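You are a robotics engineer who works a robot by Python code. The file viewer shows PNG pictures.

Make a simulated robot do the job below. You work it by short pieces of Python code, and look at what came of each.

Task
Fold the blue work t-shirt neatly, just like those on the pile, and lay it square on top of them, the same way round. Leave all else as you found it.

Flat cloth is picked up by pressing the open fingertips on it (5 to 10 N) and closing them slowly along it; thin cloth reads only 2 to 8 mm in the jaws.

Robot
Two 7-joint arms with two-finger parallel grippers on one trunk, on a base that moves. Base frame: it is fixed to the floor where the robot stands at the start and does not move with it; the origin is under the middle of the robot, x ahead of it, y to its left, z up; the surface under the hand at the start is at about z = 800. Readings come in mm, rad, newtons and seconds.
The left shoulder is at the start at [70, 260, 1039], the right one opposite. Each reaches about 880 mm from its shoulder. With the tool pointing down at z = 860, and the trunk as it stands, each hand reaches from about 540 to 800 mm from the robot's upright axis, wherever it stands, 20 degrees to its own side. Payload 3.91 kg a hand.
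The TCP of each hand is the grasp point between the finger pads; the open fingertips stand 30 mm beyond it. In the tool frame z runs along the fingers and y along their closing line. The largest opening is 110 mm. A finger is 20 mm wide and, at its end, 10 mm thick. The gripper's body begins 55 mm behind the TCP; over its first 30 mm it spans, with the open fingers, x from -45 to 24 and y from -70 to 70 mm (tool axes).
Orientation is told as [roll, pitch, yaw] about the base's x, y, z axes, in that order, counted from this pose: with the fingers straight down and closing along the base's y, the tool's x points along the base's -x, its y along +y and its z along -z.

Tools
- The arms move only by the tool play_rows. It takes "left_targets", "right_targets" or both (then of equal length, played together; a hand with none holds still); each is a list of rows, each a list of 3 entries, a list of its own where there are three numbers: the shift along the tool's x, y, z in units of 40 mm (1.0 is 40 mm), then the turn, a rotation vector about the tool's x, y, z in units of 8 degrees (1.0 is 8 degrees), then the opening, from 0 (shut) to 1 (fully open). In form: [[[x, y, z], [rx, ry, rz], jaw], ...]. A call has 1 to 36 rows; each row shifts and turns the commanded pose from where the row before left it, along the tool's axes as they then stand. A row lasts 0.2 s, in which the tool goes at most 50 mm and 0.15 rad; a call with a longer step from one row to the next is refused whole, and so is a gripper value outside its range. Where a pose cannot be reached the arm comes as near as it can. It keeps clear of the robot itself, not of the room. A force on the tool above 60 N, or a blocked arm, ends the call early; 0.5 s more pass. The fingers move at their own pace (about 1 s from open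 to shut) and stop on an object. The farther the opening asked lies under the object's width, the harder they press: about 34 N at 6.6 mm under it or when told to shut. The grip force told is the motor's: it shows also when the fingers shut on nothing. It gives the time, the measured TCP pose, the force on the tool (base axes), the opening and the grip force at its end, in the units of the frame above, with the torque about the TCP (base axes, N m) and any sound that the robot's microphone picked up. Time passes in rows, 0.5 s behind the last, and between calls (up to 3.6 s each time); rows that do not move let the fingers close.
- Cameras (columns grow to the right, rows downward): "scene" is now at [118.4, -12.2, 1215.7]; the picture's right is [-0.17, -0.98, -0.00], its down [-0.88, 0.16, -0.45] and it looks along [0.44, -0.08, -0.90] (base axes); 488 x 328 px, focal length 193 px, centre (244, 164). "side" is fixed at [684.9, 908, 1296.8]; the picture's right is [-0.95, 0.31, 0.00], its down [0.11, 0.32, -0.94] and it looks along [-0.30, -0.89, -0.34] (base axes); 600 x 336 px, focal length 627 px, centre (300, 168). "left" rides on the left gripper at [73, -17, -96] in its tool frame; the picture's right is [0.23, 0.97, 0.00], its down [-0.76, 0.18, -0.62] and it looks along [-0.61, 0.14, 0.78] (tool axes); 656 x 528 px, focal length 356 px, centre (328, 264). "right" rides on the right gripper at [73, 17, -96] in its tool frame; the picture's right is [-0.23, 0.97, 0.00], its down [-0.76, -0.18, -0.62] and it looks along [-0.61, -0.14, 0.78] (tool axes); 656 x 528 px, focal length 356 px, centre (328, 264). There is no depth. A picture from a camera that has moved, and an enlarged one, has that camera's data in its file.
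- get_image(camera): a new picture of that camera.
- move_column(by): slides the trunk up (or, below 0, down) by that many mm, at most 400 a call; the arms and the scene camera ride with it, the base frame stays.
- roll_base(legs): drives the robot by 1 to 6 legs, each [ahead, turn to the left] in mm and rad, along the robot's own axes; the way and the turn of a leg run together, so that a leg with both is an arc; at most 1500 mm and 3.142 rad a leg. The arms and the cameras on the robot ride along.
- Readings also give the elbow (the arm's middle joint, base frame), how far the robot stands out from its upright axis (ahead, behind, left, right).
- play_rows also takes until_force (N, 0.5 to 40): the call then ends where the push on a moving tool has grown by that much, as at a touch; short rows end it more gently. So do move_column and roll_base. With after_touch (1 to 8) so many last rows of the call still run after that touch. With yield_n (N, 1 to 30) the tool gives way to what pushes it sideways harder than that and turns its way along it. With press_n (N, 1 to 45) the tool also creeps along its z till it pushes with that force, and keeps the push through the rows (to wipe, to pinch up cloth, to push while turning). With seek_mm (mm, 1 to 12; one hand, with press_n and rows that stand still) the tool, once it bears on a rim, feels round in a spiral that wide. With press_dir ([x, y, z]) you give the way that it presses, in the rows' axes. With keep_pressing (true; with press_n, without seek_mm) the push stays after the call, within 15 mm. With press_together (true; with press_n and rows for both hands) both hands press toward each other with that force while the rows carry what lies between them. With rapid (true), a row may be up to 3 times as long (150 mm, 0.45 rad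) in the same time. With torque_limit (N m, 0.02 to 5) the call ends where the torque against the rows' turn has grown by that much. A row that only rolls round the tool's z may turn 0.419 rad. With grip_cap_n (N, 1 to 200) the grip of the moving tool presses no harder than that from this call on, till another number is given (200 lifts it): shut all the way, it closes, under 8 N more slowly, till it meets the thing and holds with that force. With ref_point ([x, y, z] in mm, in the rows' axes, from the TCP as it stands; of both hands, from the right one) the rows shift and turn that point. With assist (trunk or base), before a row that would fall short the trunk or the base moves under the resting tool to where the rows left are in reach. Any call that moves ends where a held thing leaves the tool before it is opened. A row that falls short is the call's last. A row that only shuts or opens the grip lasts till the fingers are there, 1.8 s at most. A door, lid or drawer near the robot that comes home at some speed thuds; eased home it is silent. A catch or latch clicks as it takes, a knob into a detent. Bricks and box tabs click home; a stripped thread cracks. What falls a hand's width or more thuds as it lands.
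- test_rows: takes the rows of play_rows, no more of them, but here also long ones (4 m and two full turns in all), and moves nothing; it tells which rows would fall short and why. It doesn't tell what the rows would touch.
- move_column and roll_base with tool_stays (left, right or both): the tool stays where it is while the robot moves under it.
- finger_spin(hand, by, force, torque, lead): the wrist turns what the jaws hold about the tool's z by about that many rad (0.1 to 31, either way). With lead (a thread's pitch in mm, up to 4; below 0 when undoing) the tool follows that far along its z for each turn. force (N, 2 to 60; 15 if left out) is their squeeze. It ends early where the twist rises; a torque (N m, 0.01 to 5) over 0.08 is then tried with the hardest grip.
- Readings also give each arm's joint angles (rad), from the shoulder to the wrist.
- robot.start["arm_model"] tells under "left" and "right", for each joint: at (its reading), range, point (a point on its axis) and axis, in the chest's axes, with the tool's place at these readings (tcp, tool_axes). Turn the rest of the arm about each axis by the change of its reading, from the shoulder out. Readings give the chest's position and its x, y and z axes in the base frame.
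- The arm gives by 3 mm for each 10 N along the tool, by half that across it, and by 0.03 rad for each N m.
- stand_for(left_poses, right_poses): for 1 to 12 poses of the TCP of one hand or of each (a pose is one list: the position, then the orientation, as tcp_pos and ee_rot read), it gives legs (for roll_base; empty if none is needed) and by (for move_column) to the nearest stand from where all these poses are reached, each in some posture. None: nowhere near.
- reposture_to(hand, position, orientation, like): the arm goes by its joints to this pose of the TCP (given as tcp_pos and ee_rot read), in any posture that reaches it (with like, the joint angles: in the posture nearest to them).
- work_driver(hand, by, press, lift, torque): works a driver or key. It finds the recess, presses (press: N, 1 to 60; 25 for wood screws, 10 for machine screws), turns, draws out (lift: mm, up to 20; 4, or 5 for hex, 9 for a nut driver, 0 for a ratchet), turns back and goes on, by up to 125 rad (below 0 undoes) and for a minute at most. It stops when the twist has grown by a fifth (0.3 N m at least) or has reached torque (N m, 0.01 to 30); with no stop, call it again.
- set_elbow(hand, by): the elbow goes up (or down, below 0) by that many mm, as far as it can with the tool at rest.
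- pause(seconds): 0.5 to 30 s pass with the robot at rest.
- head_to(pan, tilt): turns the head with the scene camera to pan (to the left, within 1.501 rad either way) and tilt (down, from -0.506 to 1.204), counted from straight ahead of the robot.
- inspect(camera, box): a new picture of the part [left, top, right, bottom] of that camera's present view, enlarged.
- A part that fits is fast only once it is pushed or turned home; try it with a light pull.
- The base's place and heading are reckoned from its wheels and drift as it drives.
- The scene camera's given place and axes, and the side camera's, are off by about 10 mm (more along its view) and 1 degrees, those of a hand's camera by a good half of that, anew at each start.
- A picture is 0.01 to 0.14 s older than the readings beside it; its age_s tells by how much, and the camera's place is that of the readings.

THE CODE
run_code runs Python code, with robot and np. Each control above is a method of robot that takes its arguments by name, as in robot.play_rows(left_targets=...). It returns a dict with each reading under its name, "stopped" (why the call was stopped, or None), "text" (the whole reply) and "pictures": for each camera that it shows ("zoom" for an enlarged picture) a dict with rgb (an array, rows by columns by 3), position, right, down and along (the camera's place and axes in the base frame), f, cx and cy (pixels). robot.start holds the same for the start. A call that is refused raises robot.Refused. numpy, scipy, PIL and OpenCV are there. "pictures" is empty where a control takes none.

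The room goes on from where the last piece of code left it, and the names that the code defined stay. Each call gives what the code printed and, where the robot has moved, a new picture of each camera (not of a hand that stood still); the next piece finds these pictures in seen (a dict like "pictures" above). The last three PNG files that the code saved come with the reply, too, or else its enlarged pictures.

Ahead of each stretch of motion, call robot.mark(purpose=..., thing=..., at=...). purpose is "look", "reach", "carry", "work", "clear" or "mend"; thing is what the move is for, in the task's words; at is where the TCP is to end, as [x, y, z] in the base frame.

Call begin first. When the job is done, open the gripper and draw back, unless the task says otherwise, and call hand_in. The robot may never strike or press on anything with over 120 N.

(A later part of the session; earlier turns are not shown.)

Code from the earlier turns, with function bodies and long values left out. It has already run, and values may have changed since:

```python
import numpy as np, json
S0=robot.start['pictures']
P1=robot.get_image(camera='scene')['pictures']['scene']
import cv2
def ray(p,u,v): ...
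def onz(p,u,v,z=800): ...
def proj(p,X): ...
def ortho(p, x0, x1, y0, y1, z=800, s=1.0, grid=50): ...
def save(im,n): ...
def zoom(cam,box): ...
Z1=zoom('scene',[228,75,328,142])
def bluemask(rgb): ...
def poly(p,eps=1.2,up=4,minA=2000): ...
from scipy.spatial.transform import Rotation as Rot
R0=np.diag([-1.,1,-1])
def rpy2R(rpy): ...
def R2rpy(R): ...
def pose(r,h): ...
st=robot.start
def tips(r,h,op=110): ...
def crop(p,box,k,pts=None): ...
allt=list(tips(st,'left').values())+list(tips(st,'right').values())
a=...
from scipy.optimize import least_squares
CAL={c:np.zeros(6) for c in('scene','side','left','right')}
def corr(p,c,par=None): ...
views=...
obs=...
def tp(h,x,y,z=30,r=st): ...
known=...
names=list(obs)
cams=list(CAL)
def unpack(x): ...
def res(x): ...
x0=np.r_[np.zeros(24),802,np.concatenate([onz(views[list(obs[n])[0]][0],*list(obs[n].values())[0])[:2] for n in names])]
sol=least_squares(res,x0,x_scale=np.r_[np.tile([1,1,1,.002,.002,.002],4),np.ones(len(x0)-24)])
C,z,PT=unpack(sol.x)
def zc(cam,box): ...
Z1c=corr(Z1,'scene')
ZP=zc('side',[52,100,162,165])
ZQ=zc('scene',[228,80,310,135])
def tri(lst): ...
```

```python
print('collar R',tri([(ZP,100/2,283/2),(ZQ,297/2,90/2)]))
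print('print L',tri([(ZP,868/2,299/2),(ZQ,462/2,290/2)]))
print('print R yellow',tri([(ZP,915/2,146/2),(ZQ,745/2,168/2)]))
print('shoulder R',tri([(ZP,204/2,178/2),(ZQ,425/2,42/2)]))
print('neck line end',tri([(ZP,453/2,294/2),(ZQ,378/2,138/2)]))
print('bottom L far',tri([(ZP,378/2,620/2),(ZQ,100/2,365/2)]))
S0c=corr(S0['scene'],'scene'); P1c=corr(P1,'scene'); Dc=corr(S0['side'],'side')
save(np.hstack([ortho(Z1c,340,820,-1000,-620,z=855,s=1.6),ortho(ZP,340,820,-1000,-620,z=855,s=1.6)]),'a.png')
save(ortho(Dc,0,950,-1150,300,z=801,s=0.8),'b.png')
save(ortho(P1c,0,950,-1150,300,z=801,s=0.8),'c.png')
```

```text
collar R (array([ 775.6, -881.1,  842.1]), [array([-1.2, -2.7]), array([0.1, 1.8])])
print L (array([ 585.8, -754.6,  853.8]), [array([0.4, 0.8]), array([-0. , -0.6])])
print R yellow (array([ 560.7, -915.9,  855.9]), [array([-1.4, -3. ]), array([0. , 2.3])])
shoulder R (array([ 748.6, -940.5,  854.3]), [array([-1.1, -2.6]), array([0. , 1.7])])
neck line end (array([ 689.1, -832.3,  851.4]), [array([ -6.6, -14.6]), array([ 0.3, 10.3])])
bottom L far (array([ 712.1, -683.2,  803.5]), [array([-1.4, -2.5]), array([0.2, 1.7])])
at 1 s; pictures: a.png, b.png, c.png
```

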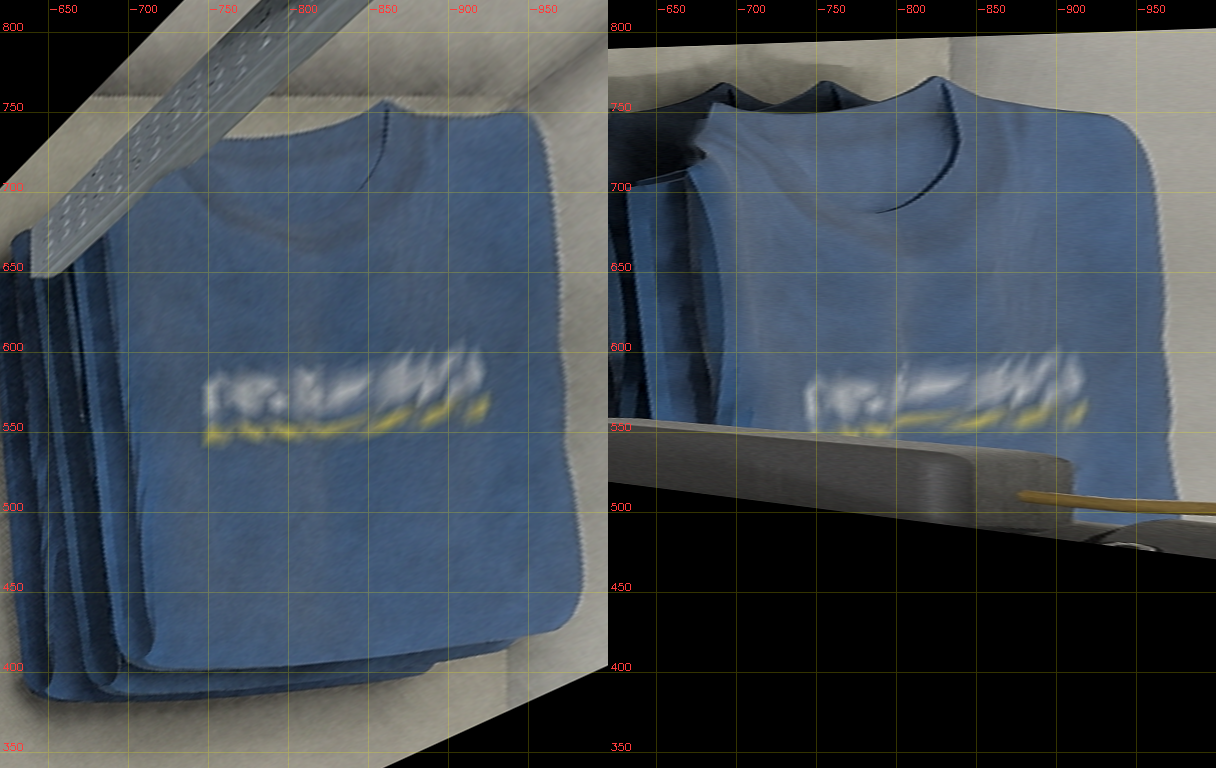

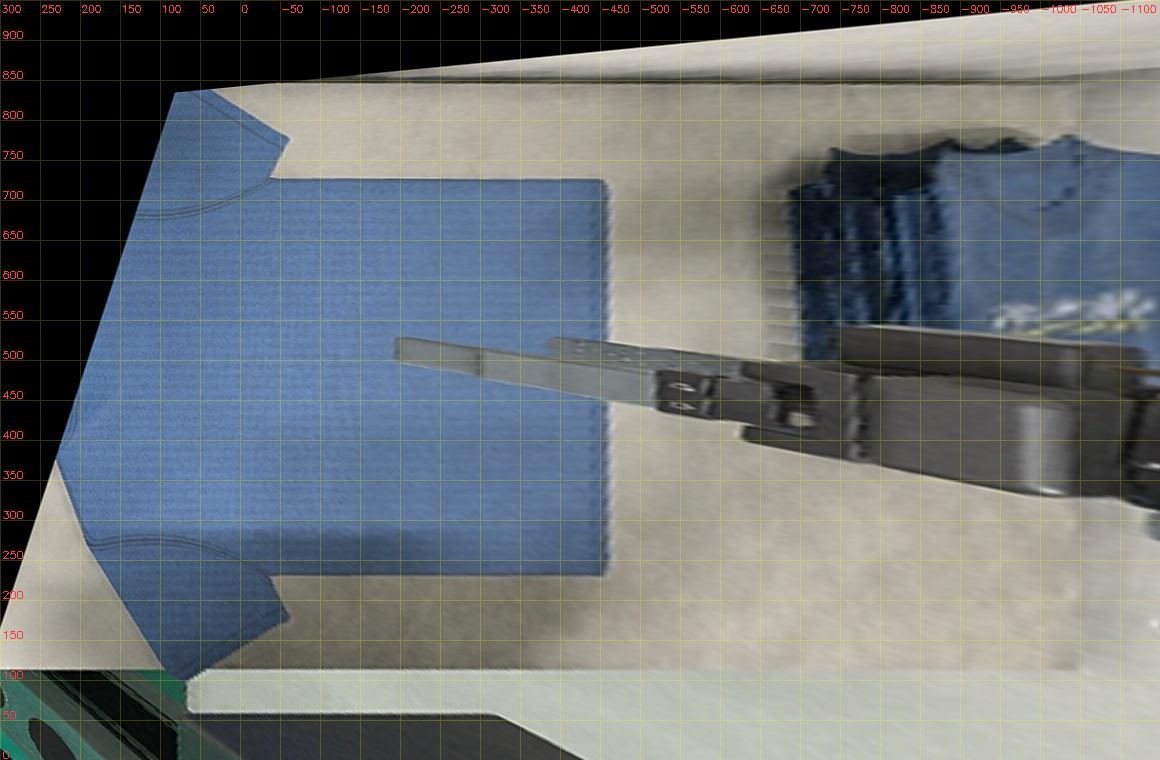

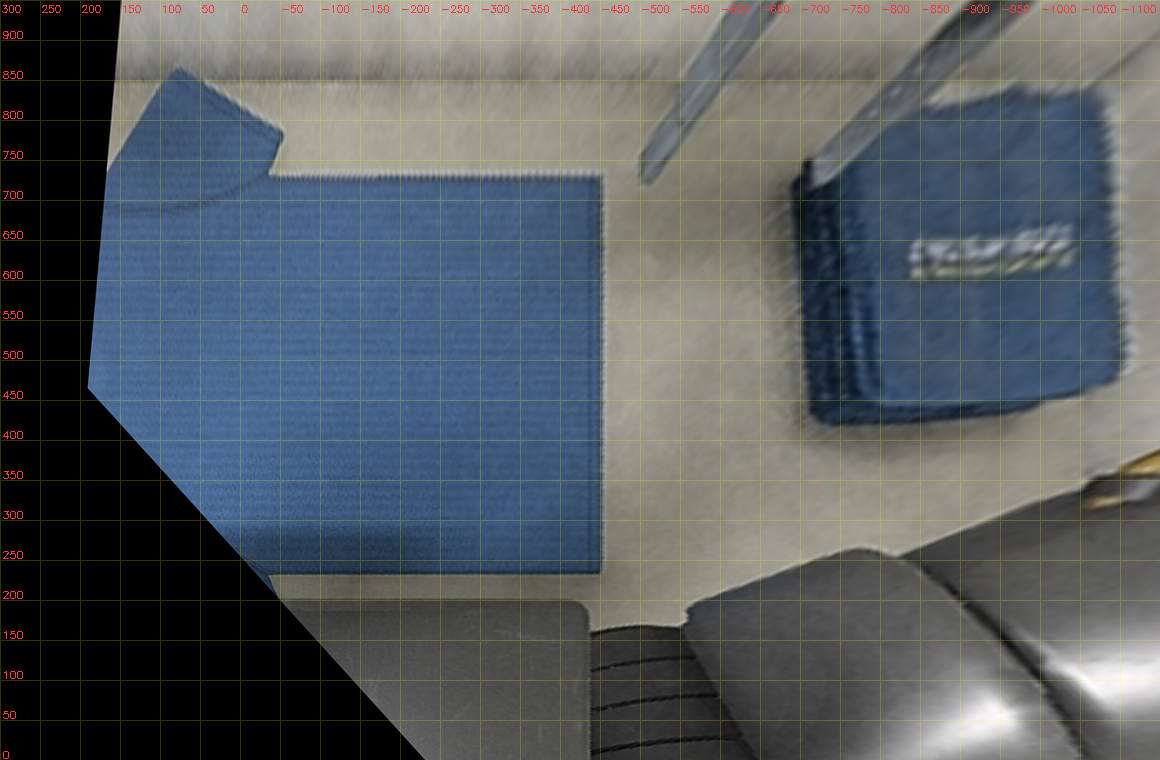

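```python
ZW=zc('side',[0,0,120,135]); ZW2=zc('scene',[235,0,300,100])
save(np.hstack([cv2.resize(ZW['rgb'],None,fx=1,fy=1),np.vstack([ZW2['rgb'],np.zeros((8,488,3),np.uint8)])]),'a.png')
AM=st['arm_model']
def rotm(a,t):
    K=np.array([[0,-a[2],a[1]],[a[2],0,-a[0]],[-a[1],a[0],0]]); return np.eye(3)+np.sin(t)*K+(1-np.cos(t))*K@K
class Arm:
    def __init__(s,m):
        s.at=np.array(m['at']); s.rng=np.array(m['range']); s.pt=np.array(m['point']); s.ax=np.array(m['axis']); s.ax/=np.linalg.norm(s.ax,axis=1)[:,None]
        s.tcp=np.array(m['tcp']); s.R=np.array(m['tool_axes']).T
    def fk(s,q):
        R=np.eye(3);t=np.zeros(3);P=[];A=[]
        for i in range(7):
            p=R@s.pt[i]+t;a=R@s.ax[i];P.append(p);A.append(a)
            M=rotm(a,q[i]-s.at[i]);R=M@R;t=M@(t-p)+p
        return R@s.tcp+t,R@s.R,np.array(P),np.array(A)
    def ik(s,p,R,q0,it=60,m=0.03):
        q=np.array(q0,float);lo=s.rng[:,0]+m;hi=s.rng[:,1]-m
        for k in range(it):
            x,Rx,P,A=s.fk(q)
            e=np.r_[(p-x)/300,Rot.from_matrix(R@Rx.T).as_rotvec()]
            if np.abs(e).max()<1e-3: break
            J=np.vstack([np.cross(A,x-P).T/300,A.T]); w=np.ones(7)
            for _ in range(3):
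                Jw=J*w; dq=w*(Jw.T@np.linalg.solve(Jw@Jw.T+2e-3*np.eye(6),e))
                bad=((q<=lo+1e-6)&(dq<0))|((q>=hi-1e-6)&(dq>0))
                if not bad.any(): break
                w[bad]=0
            n=np.abs(dq).max()
            if n>.3: dq*=.3/n
            q=np.clip(q+dq,lo,hi)
        return q,np.abs(e).max()
ARM={h:Arm(AM[h]) for h in('left','right')}
def Rw(yaw=0,tilt=0,roll=0):
    # tilt>0: fingers point toward the hand's heading (yaw); degrees
    return Rot.from_euler('z',yaw,degrees=True).as_matrix()@Rot.from_euler('y',-tilt,degrees=True).as_matrix()@Rot.from_euler('x',roll,degrees=True).as_matrix()@R0
for h,y in(('left',70),('right',-430)):
  for cz in(1039,1140,1240,1340):
    for tilt in(-30,0,20,45):
        out='';q=ARM[h].at
        xs=np.arange(150,1000,50);ok={}
        for seq in (xs[xs>=600],xs[xs<600][::-1]):
            q=ARM[h].at
            for x in seq:
                R=Rw(0,tilt);p=np.array([x,y,803-cz])-30*R[:,2]
                q2,e=ARM[h].ik(p,R,q)
                ok[x]=e<3e-3
                if ok[x]: q=q2
        g=[x for x in xs if ok[x]]
        print(h,cz,tilt,(min(g),max(g)) if g else None)
```

```text
left 1039 -30 (np.int64(450), np.int64(500))
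left 1039 0 (np.int64(550), np.int64(650))
left 1039 20 (np.int64(650), np.int64(750))
left 1039 45 (np.int64(700), np.int64(850))
left 1140 -30 (np.int64(400), np.int64(500))
left 1140 0 (np.int64(550), np.int64(650))
left 1140 20 (np.int64(600), np.int64(750))
left 1140 45 (np.int64(400), np.int64(850))
left 1240 -30 (np.int64(350), np.int64(500))
left 1240 0 (np.int64(500), np.int64(650))
left 1240 20 (np.int64(250), np.int64(700))
left 1240 45 (np.int64(350), np.int64(800))
left 1340 -30 (np.int64(300), np.int64(450))
left 1340 0 (np.int64(400), np.int64(600))
left 1340 20 (np.int64(150), np.int64(700))
left 1340 45 (np.int64(250), np.int64(750))
right 1039 -30 (np.int64(250), np.int64(450))
right 1039 0 (np.int64(350), np.int64(650))
right 1039 20 (np.int64(400), np.int64(750))
right 1039 45 (np.int64(450), np.int64(850))
right 1140 -30 (np.int64(200), np.int64(500))
right 1140 0 (np.int64(300), np.int64(650))
right 1140 20 (np.int64(350), np.int64(750))
right 1140 45 (np.int64(400), np.int64(850))
right 1240 -30 (np.int64(150), np.int64(500))
right 1240 0 (np.int64(200), np.int64(650))
right 1240 20 (np.int64(200), np.int64(750))
right 1240 45 (np.int64(150), np.int64(800))
right 1340 -30 (np.int64(150), np.int64(450))
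right 1340 0 (np.int64(150), np.int64(600))
right 1340 20 (np.int64(150), np.int64(700))
right 1340 45 (np.int64(150), np.int64(750))
at 1 s; pictures: a.png
```

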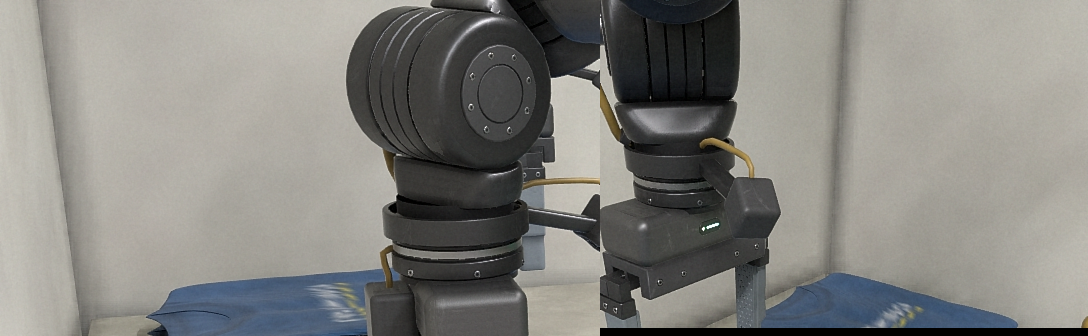

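```python
def vline(lst):
    A=[];b=[]
    for p,u,v in lst:
        d=ray(p,u,v)[:2];n=np.array([-d[1],d[0]])/np.linalg.norm(d);A.append(n);b.append(n@p['position'][:2])
    return np.linalg.lstsq(np.array(A),np.array(b),rcond=None)[0]
print('corner',vline([(ZW,72,250),(ZW2,830-600,240)]),vline([(ZW,52,50),(ZW2,845-600,30)]))
print('table corner',onz(ZW,89,318,801))
# column and chest from the side picture
for n,uv in dict(colfront=(479,262),colfront2=(488,262),chestLB=(487,253),chestRB=(385,185),chestLT=(492,88),chestRT=(391,52)).items():
    d=ray(Dc,*uv);o=Dc['position']
    print(n,[ (o+d*(y-o[1])/d[1]).round(0) for y in (-190,0,60,100,190)])
for tilt in (0,15,25,35):
    for x in (780,825):
        R=Rw(0,tilt);p=np.array([x,70,803])-30*R[:,2]
        R2=Rw(0,0);p2=np.array([712,-420,833])
        r=robot.stand_for(left_poses=[list(p)+list(R2rpy(R))],right_poses=[list(p2)+list(R2rpy(R2))])
        print(tilt,x,r['text'])
save(cv2.resize(zoom('side',[380,40,600,336])['rgb'],None,fx=2,fy=2),'a.png')
```

```text
corner [  857.73217797 -1075.60549002] [  849.87722093 -1068.15471562]
table corner [  846.95543779 -1050.65647606   801.        ]
colfront [array([-130., -190.,  626.]), array([ 11.,   0., 742.]), array([ 56.,  60., 779.]), array([ 86., 100., 804.]), array([153., 190., 859.])]
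colfront2 [array([-155., -190.,  622.]), array([ -9.,  -0., 739.]), array([ 37.,  60., 776.]), array([ 67., 100., 801.]), array([136., 190., 856.])]
chestLB [array([-149., -190.,  646.]), array([ -5.,   0., 759.]), array([ 41.,  60., 795.]), array([ 72., 100., 818.]), array([140., 190., 872.])]
chestRB [array([ 123., -190.,  844.]), array([221.,   0., 923.]), array([251.,  60., 948.]), array([272., 100., 964.]), array([ 318.,  190., 1002.])]
chestLT [array([-114., -190., 1035.]), array([  25.,    0., 1081.]), array([  69.,   60., 1095.]), array([  98.,  100., 1105.]), array([ 163.,  190., 1126.])]
chestRT [array([ 126., -190., 1119.]), array([ 223.,    0., 1150.]), array([ 254.,   60., 1160.]), array([ 274.,  100., 1167.]), array([ 320.,  190., 1182.])]
0 780 legs: [[0.0, -0.785], [212.1, 0.0], [0.0, 0.785]]
by: 0.0
0 825 legs: [[0.0, -0.785], [212.1, 0.0], [0.0, 0.785]]
by: 0.0
15 780 legs: [[0.0, -0.464], [167.7, 0.0], [0.0, 0.464]]
by: 0.0
15 825 legs: [[0.0, -0.785], [212.1, 0.0], [0.0, 0.785]]
by: 0.0
25 780 legs: [[0.0, -0.464], [167.7, 0.0], [0.0, 0.464]]
by: 0.0
25 825 legs: [[0.0, -0.464], [167.7, 0.0], [0.0, 0.464]]
by: 0.0
35 780 legs: [[0.0, -0.464], [167.7, 0.0], [0.0, 0.464]]
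by: 0.0
35 825 legs: [[0.0, -0.464], [167.7, 0.0], [0.0, 0.464]]
by: 0.0
at 1 s; pictures: scene, side, a.png
```

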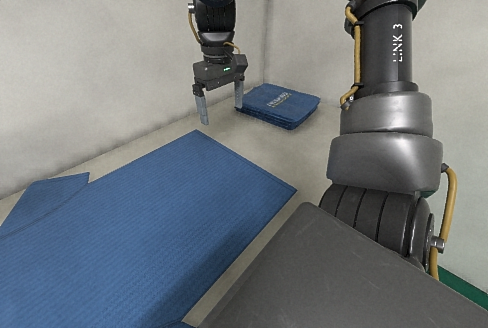

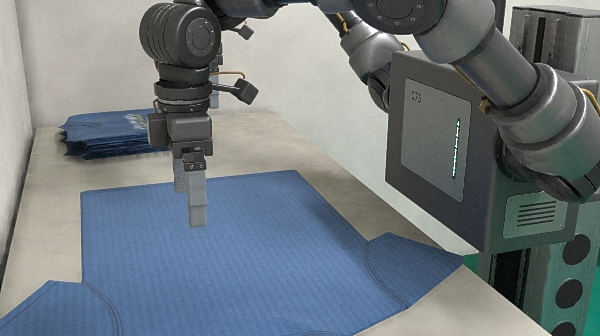

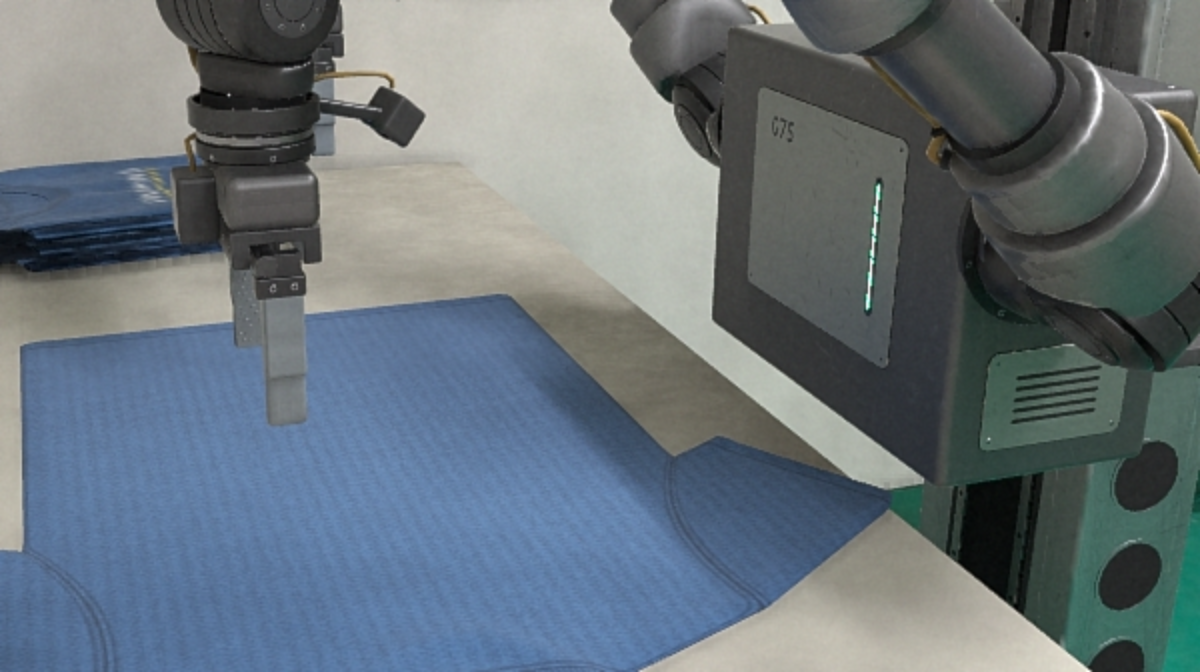

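```python
from scipy.spatial.transform import Slerp
from scipy.interpolate import CubicSpline, PchipInterpolator
last=r if 'left_tcp_pos' in r else None
def now():
    return robot.get_image(camera='side')
rr=now(); print(rr.keys())
def mkrows(p0,Ra,seq):
    rows=[];p=np.array(p0,float);R=Ra
    for (q,Rq,j) in seq:
        d=R.T@(np.array(q)-p)/40; w=Rot.from_matrix(R.T@Rq).as_rotvec()/np.radians(8)
        rows.append([d.tolist(),w.tolist(),float(np.clip(j/110,0,1))]); p=np.array(q,float);R=Rq
    return rows
def tcp_of(tip,R): return np.array(tip,float)-30*R[:,2]
def ease(n,a=.25):
    t=(np.arange(n)+.5)/n; v=np.minimum(1,np.minimum(t,1-t)/a+.15); s=np.cumsum(v); return s/s[-1]
def path(keys,n,ts=None,e=True):
    # keys: list of (tcp,R,jaw); smooth through them
    ts=np.linspace(0,1,len(keys)) if ts is None else np.array(ts,float)
    P=PchipInterpolator(ts,np.array([k[0] for k in keys],float)); S=Slerp(ts,Rot.from_matrix([k[1] for k in keys]))
    s=np.clip(ease(n) if e else (np.arange(n)+1)/n,0,1)
    return [(P(t),S(t).as_matrix(),float(np.interp(t,ts,[k[2] for k in keys]))) for t in s]
def test(cur,L=None,Rr=None):
    kw={}
    if L: kw['left_targets']=mkrows(*pose(cur,'left'),L)
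    if Rr: kw['right_targets']=mkrows(*pose(cur,'right'),Rr)
    return robot.test_rows(**kw)['text']
cur=st
for bx in (0,60,100):
  for tl in (20,25,30):
    RL=Rw(0,tl);RR=Rw(0,10)
    L=path([(*pose(cur,'left'),110),(tcp_of([836-bx,68,805],RL),RL,50)],14)
    Rr=path([(*pose(cur,'right'),110),(tcp_of([720-bx,-412,803],RR),RR,50)],14)
    print(bx,tl,test(cur,L,Rr))
```

```text
dict_keys(['stopped', 'text', 'taken', 'pictures'])
0 20 left hand would fall short: row 10, 11, 12, 13, 14 (row 10: joint 3 at its end (1 is at the shoulder); short by 29.0 mm and 0.035 rad; no clear posture reaches the last pose from here; it does with the base 100.0 mm ahead and 0.0 to the left; with assist the robot looks for a place from which the rows are in reach)
0 25 left hand would fall short: row 11, 12, 13, 14 (row 11: joint 3 at its end (1 is at the shoulder); short by 17.0 mm and 0.017 rad; no clear posture reaches the last pose from here; it does with the base 100.0 mm ahead and 0.0 to the left; it does with the tool turned by [0.0, -0.524, 0.0] rad about the base axes; with assist the robot looks for a place from which the rows are in reach)
0 30 left hand would fall short: row 12, 13, 14 (row 12: joint 3 at its end (1 is at the shoulder); short by 7.0 mm and 0.017 rad; another posture of the arm reaches the last pose; with assist the robot looks for a place from which the rows are in reach)
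60 20 every row is in reach
60 25 every row is in reach
60 30 every row is in reach
100 20 every row is in reach
100 25 every row is in reach
100 30 every row is in reach
at 1 s; pictures: scene, side
```

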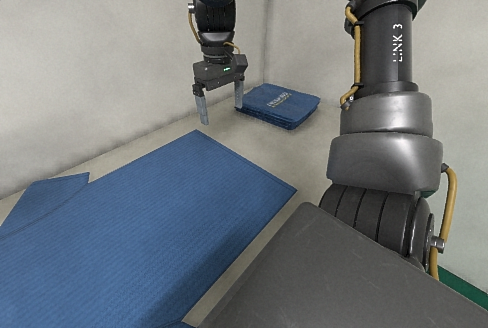

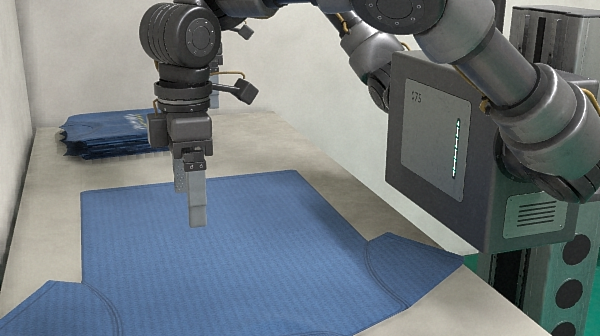

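```python
KEYS=['tcp_pos','ee_rot','contact_force','opening','grasp_force']
def show(r):
    print('t',r.get('time_s'),'stopped',r['stopped'],'base',r.get('robot x, y, heading'),'chest',r.get('chest position'))
    for h in('left','right'):
        p,R=pose(r,h); print(h,'tip',(p+30*R[:,2]).round(1),*[f"{k}={r[h+'_'+k]}" for k in KEYS],'q',r[h+'_joint angles'],'elbow',r[h+'_elbow'])
    for ln in r['text'].split('\n'):
        if not ln.startswith(('left_','right_','time_s','trunk','robot x','stands','chest','head')): print('  >',ln)
def play(L=None,Rr=None,**kw):
    global cur
    if L: kw['left_targets']=mkrows(*pose(cur,'left'),L)
    if Rr: kw['right_targets']=mkrows(*pose(cur,'right'),Rr)
    cur=robot.play_rows(**kw); show(cur); return cur
RL=Rw(0,22);RR=Rw(0,0)
robot.mark(purpose='reach',thing='far sleeve and far hem corner of the blue t-shirt',at=tcp_of([834,67,805],RL).tolist())
robot.head_to(pan=-0.1,tilt=0.95)
cur=robot.roll_base(legs=[[75,0]]); show(cur)
L=path([(*pose(cur,'left'),110),(tcp_of([832,67,832],RL),RL,48)],11)
Rr=path([(*pose(cur,'right'),110),(tcp_of([712,-411,828],RR),RR,48)],11)
t=test(cur,L,Rr);print(t)
if t.startswith('every'): play(L,Rr)
```

```text
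t 4.6 stopped None base [77.0, -0.7, -0.002] chest [72.2, 0.3, 1039.2]
left tip [651.8 158.7 990.7] tcp_pos=[651.7, 158.8, 1020.7] ee_rot=[-0.002, -0.002, -0.003] contact_force=[-0.1, 0.2, -0.1] opening=110.0 grasp_force=0.0 q [2.318, 0.148, -2.21, 1.328, -1.292, 0.829, 2.623] elbow [434.0, 291.0, 1282.0]
right tip [ 525.4 -370.8 1004.8] tcp_pos=[525.3, -370.8, 1034.8] ee_rot=[0.0, -0.002, -0.002] contact_force=[0.0, 0.0, 0.1] opening=110.0 grasp_force=0.0 q [2.662, 0.693, -2.395, 1.878, -1.353, 0.728, 2.494] elbow [304.0, -486.0, 1299.0]
every row is in reach
t 7.6 stopped None base [77.0, -0.7, -0.002] chest [73.9, -0.0, 1039.0]
left tip [833.6  66.9 830.8] tcp_pos=[822.4, 66.9, 858.6] ee_rot=[0.0, -0.384, 0.0] contact_force=[-0.1, -0.2, -0.4] opening=47.1 grasp_force=0.1 q [1.812, -0.152, -2.154, 0.644, -1.098, 0.344, 2.494] elbow [507.0, 177.0, 1111.0]
right tip [ 713.3 -411.3  826.6] tcp_pos=[713.3, -411.4, 856.6] ee_rot=[0.002, 0.0, -0.002] contact_force=[-0.1, 0.0, -0.1] opening=47.1 grasp_force=0.1 q [2.0, 0.483, -2.414, 1.066, -1.187, 0.63, 2.115] elbow [466.0, -418.0, 1162.0]
  > left joints allow a turn about the tool's z of: [5.76, -1.222]
  > right joints allow a turn about the tool's z of: [1.047, -5.236]
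at 8 s; pictures: scene, right, left, side
```

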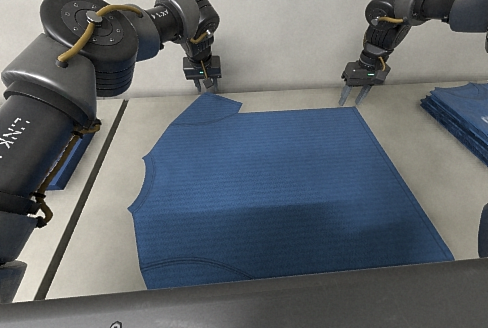

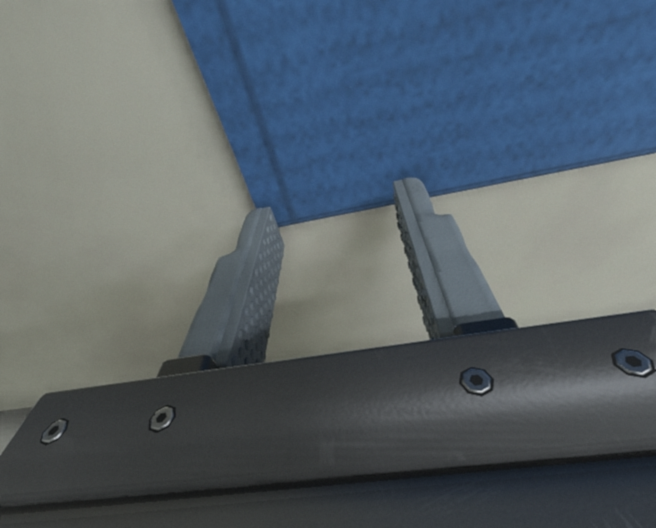

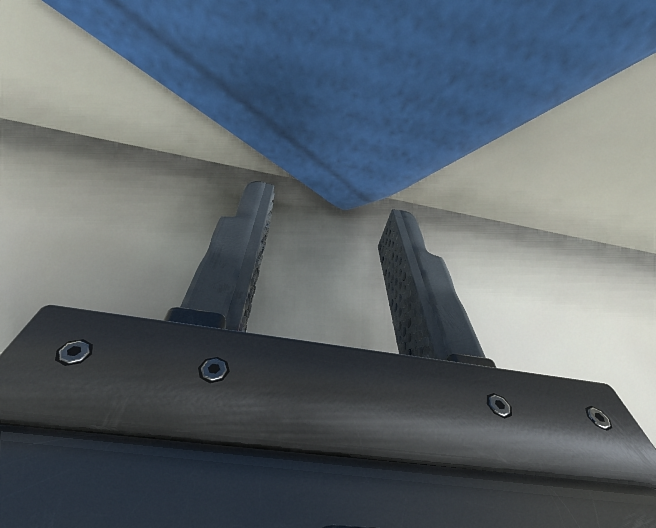

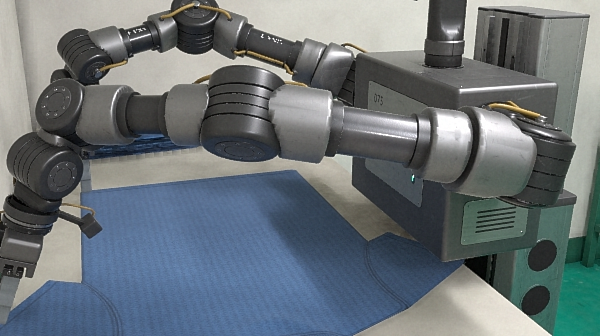

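```python
def sc(c): return corr(seen[c],c)
def footprint(im,x1,y1,s,tip,R,op,col=(255,0,0)):
    for sy in(-1,1):
        pts=[np.array(tip)+R@np.array([a,sy*(op/2+b),0]) for a,b in((10,0),(10,10),(-10,10),(-10,0))]
        cv2.polylines(im,[np.array([[(y1-p[1])*s,(x1-p[0])*s] for p in pts],np.int32)],True,col,1)
    return im
a=footprint(ortho(sc('left'),730,890,-20,160,z=802,s=3,grid=20),890,160,3,[834,67,0],RL,48)
b=footprint(ortho(sc('right'),620,780,-500,-320,z=802,s=3,grid=20),780,-320,3,[713,-411,0],RR,48)
save(np.hstack([a,b]),'a.png')
```

```text
at 8 s; pictures: a.png
```

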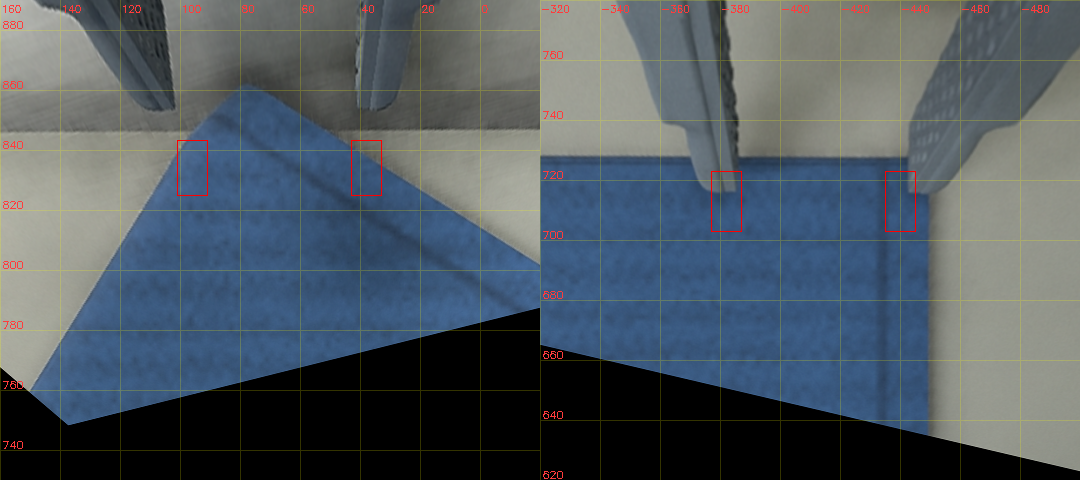

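```python
def hold(h,n,j,cur_=None):
    p,R=pose(cur,h); return [(p,R,j)]*n
L=path([(*pose(cur,'left'),48),(tcp_of([833,70,810],RL),RL,48)],3)
Rr=path([(*pose(cur,'right'),48),(tcp_of([715,-413,806],RR),RR,48)],3)
play(L,Rr)
def still(h,n,j): return [[[0,0,0],[0,0,0],j/110]]*n
cur=robot.play_rows(left_targets=still('left',7,48),right_targets=still('right',7,48),press_n=7); show(cur)
```

```text
t 8.7 stopped None base [77.1, -0.7, -0.002] chest [73.8, 0.1, 1038.5]
left tip [832.6  69.8 810.2] tcp_pos=[821.4, 69.9, 838.0] ee_rot=[-0.002, -0.384, 0.0] contact_force=[-0.1, -0.3, 0.0] opening=47.1 grasp_force=0.0 q [1.784, -0.131, -2.136, 0.677, -1.079, 0.295, 2.503] elbow [511.0, 185.0, 1101.0]
right tip [ 714.2 -413.3  806.2] tcp_pos=[714.2, -413.4, 836.2] ee_rot=[0.002, 0.0, -0.002] contact_force=[0.0, -0.1, 0.1] opening=47.1 grasp_force=0.1 q [1.948, 0.501, -2.36, 1.049, -1.201, 0.581, 2.096] elbow [470.0, -423.0, 1144.0]
  > left joints allow a turn about the tool's z of: [5.76, -1.047]
  > right joints allow a turn about the tool's z of: [1.047, -5.236]
t 10.3 stopped None base [77.1, -0.7, -0.002] chest [72.5, 0.5, 1038.5]
left tip [834.5  70.5 806.2] tcp_pos=[823.2, 70.6, 834.0] ee_rot=[-0.002, -0.387, 0.0] contact_force=[-1.5, -0.2, 6.0] opening=47.1 grasp_force=0.1 q [1.77, -0.14, -2.147, 0.649, -1.072, 0.302, 2.494] elbow [511.0, 182.0, 1095.0]
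right tip [ 714.2 -413.   802.3] tcp_pos=[714.1, -412.9, 832.3] ee_rot=[-0.002, -0.004, 0.0] contact_force=[1.4, -0.2, 7.5] opening=47.1 grasp_force=0.0 q [1.937, 0.503, -2.354, 1.049, -1.196, 0.567, 2.1] elbow [471.0, -423.0, 1141.0]
  > left joints allow a turn about the tool's z of: [5.76, -1.222]
  > right joints allow a turn about the tool's z of: [1.047, -5.236]
at 10 s; pictures: scene, right, left, side
```

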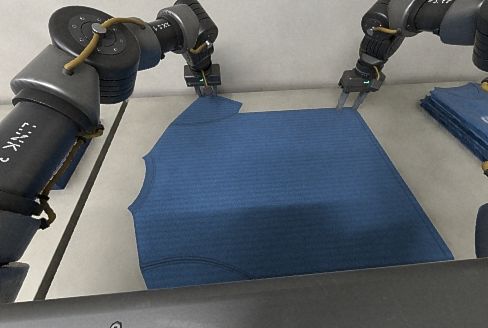

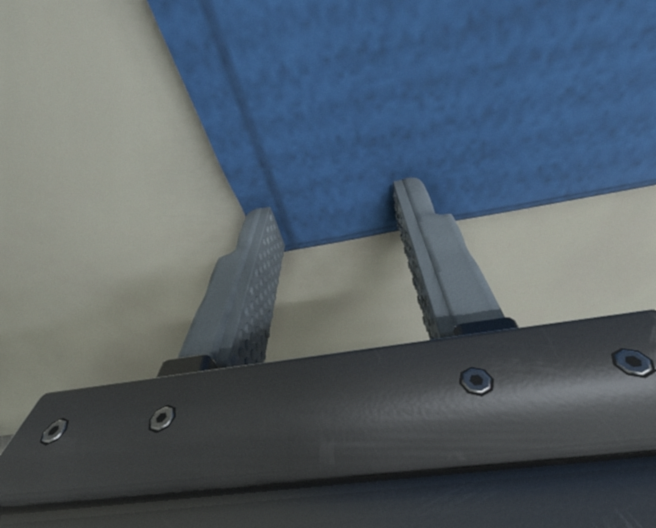

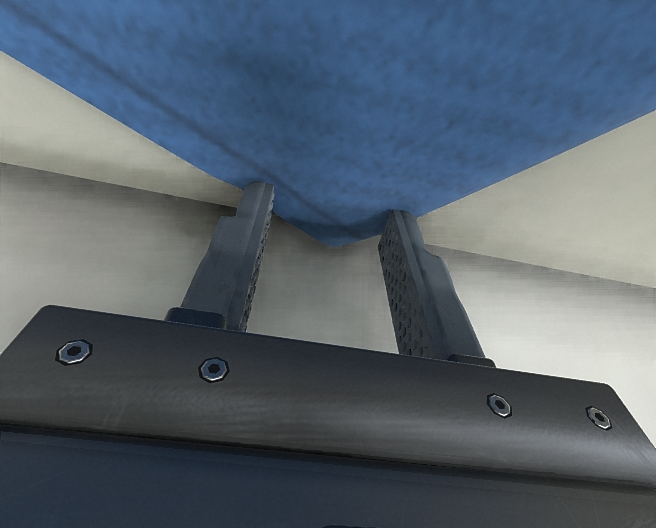

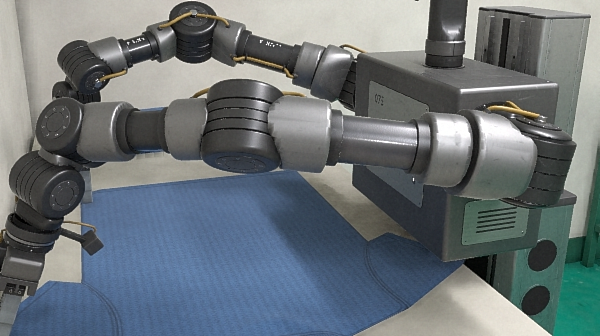

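```python
def closing(op,dy,n=12,pre=2,post=3):
    return [[[0,0,0],[0,0,0],op/110]]*pre+[[[0,dy/n/40,0],[0,0,0],op*(1-(i+1)/n)/110] for i in range(n)]+[[[0,0,0],[0,0,0],0]]*post
cur=robot.play_rows(left_targets=closing(48,-8),right_targets=closing(48,16),press_n=7); show(cur)
```

```text
t 14.0 stopped None base [77.1, -0.7, -0.002] chest [72.4, 0.4, 1038.5]
left tip [835.5  62.5 806.1] tcp_pos=[824.2, 62.5, 833.9] ee_rot=[0.0, -0.387, 0.004] contact_force=[-0.5, 1.1, 8.1] opening=3.4 grasp_force=34.4 q [1.758, -0.176, -2.161, 0.588, -1.079, 0.326, 2.482] elbow [509.1, 168.0, 1090.0]
right tip [ 714.  -397.3  802.3] tcp_pos=[713.9, -397.1, 832.3] ee_rot=[-0.007, -0.002, 0.002] contact_force=[-0.7, -0.8, 5.1] opening=3.4 grasp_force=20.9 q [1.936, 0.487, -2.328, 1.073, -1.208, 0.546, 2.131] elbow [473.0, -418.0, 1142.0]
  > left joints allow a turn about the tool's z of: [5.76, -0.873]
  > right joints allow a turn about the tool's z of: [1.047, -5.236]
at 14 s; pictures: scene, right, left, side
```

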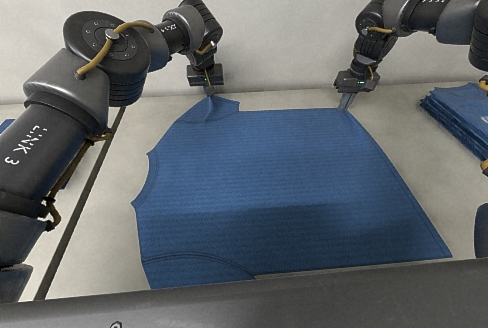

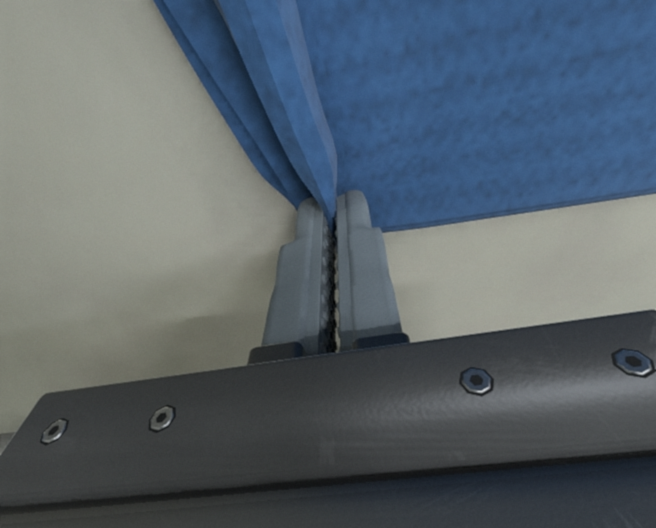

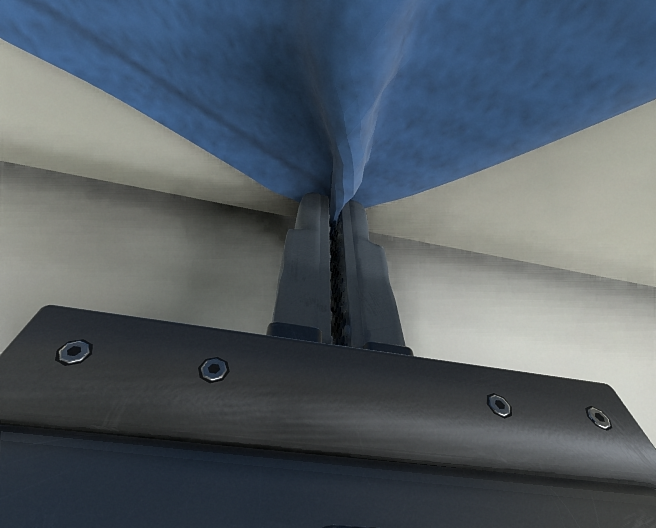

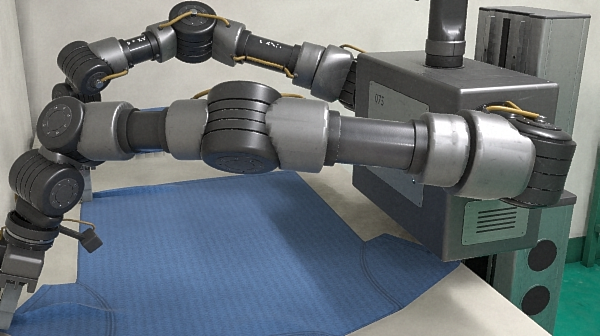

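```python
OUT=np.array([PT[k] for k in ['hemFar','pitFar','slvFarLow','slvFarTip','shFar','colFar','colNear','shNear','slvNearTip','slvNearLow','pitNear','hemNear']])
def overlay(im,x1,y1,s,pts,col=(255,0,0),closed=True):
    cv2.polylines(im,[np.array([[(y1-p[1])*s,(x1-p[0])*s] for p in pts],np.int32)],closed,col,1);return im
def maps(z=803,box=(60,900,-560,340),s=1.1,cams=('scene','side'),ov=None):
    for c,n in zip(cams,'ab'):
        im=ortho(sc(c),*box,z=z,s=s)
        if ov is not None: overlay(im,box[1],box[3],s,ov)
        save(im,n+'.png')
maps(ov=OUT)
```

```text
at 14 s; pictures: a.png, b.png
```

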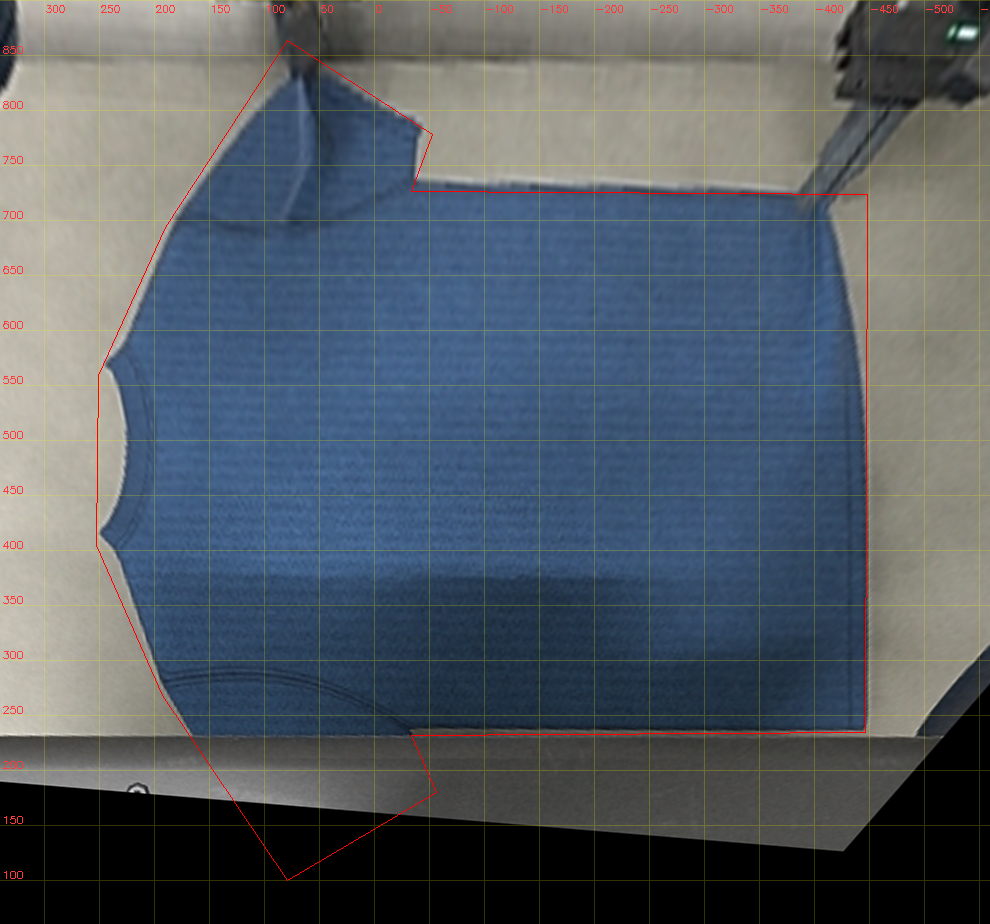

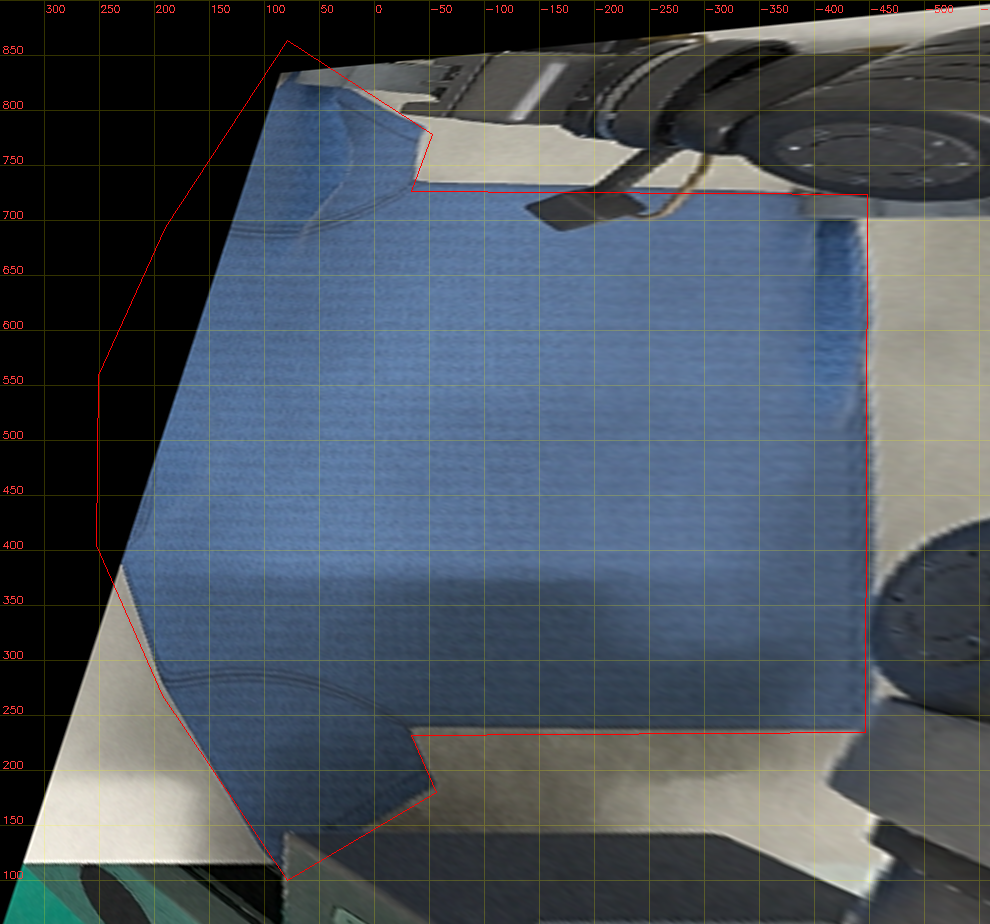

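```python
def arc(xf,r,y0,y1,z0,t0,t1,phis,k=.92,dx=0,dz=12,sgn=1,jaw=0,yaw=0):
    o=[]
    for f in phis:
        R=Rw(yaw,t0+(t1-t0)*f/180); a=np.radians(f)
        o.append((tcp_of([xf+sgn*r*np.cos(a)+dx,y0+(y1-y0)*f/180,z0+k*r*np.sin(a)+dz*f/180],R),R,jaw))
    return o
aL=lambda ph,dx=0,t1=45:arc(628,207,62.5,69,806,22,t1,ph,dx=dx)
aR=lambda ph,dx=0,t1=45:arc(617,97,-397,-397,802.5,0,t1,ph,dx=dx)
for mid in (80,90,100):
  for back in (200,270,330):
    ph1=mid*ease(12); ph2=mid+(180-mid)*ease(12)
    L=aL(ph1)+sum([aL([mid],back*s) for s in np.linspace(.1,1,10)],[])+aL(ph2,back)
    Rr=aR(ph1)+sum([aR([mid],back*s) for s in np.linspace(.1,1,10)],[])+aR(ph2,back)
    print(mid,back,test(cur,L,Rr)[:420])
```

```text
80 200 left hand would fall short: row 11, 12, 22, 28, 29, 30, 31, 32, 33 (row 11: joint 5, 7 at its end (1 is at the shoulder); short by 11.0 mm and 0.017 rad; another posture of the arm reaches the last pose; with assist the robot looks for a place from which the rows are in reach)
80 270 left hand would fall short: row 11, 12, 20, 21, 22, 28, 29, 30, 31, 32, 33 (row 11: joint 5, 7 at its end (1 is at the shoulder); short by 11.0 mm and 0.017 rad; another posture of the arm reaches the last pose; with assist the robot looks for a place from which the rows are in reach)
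right hand would fall short: row 21, 22 (row 21: joint 3 at its end (1 is at the shoulder); short by 19.0 mm and 0.0 rad; another post
80 330 left hand would fall short: row 11, 12, 18, 19, 20, 21, 22, 28, 29, 30, 31, 32, 33 (row 11: joint 5, 7 at its end (1 is at the shoulder); short by 11.0 mm and 0.017 rad; another posture of the arm reaches the last pose; with assist the robot looks for a place from which the rows are in reach)
right hand would fall short: row 19, 20, 21, 22 (row 19: joint 3 at its end (1 is at the shoulder); short by 7.0 mm and 0.0 ra
90 200 left hand would fall short: row 10, 11, 12, 22, 29, 30, 31, 32, 33 (row 10: joint 5, 7 at its end (1 is at the shoulder); short by 26.0 mm and 0.017 rad; another posture of the arm reaches the last pose; with assist the robot looks for a place from which the rows are in reach)
90 270 left hand would fall short: row 10, 11, 12, 20, 21, 22, 29, 30, 31, 32, 33 (row 10: joint 5, 7 at its end (1 is at the shoulder); short by 26.0 mm and 0.017 rad; another posture of the arm reaches the last pose; with assist the robot looks for a place from which the rows are in reach)
right hand would fall short: row 22 (row 22: joint 3 at its end (1 is at the shoulder); short by 16.0 mm and 0.0 rad; another posture 
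90 330 left hand would fall short: row 10, 11, 12, 18, 19, 20, 21, 22, 29, 30, 31, 32, 33 (row 10: joint 5, 7 at its end (1 is at the shoulder); short by 26.0 mm and 0.017 rad; another posture of the arm reaches the last pose; with assist the robot looks for a place from which the rows are in reach)
right hand would fall short: row 20, 21, 22 (row 20: joint 3 at its end (1 is at the shoulder); short by 10.0 mm and 0.0 rad; 
100 200 left hand would fall short: row 9, 10, 11, 12, 22, 30, 31, 32, 34 (row 9: joint 5, 7 at its end (1 is at the shoulder); short by 23.0 mm and 0.017 rad; another posture of the arm reaches the last pose; with assist the robot looks for a place from which the rows are in reach)
100 270 left hand would fall short: row 9, 10, 11, 12, 20, 21, 22, 30, 31, 32, 34 (row 9: joint 5, 7 at its end (1 is at the shoulder); short by 23.0 mm and 0.017 rad; another posture of the arm reaches the last pose; with assist the robot looks for a place from which the rows are in reach)
100 330 left hand would fall short: row 9, 10, 11, 12, 18, 19, 20, 21, 22, 30, 31, 32 (row 9: joint 5, 7 at its end (1 is at the shoulder); short by 23.0 mm and 0.017 rad; another posture of the arm reaches the last pose; with assist the robot looks for a place from which the rows are in reach)
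right hand would fall short: row 21, 22 (row 21: joint 3 at its end (1 is at the shoulder); short by 13.0 mm and 0.0 rad; another po
at 14 s; pictures: scene, side
```

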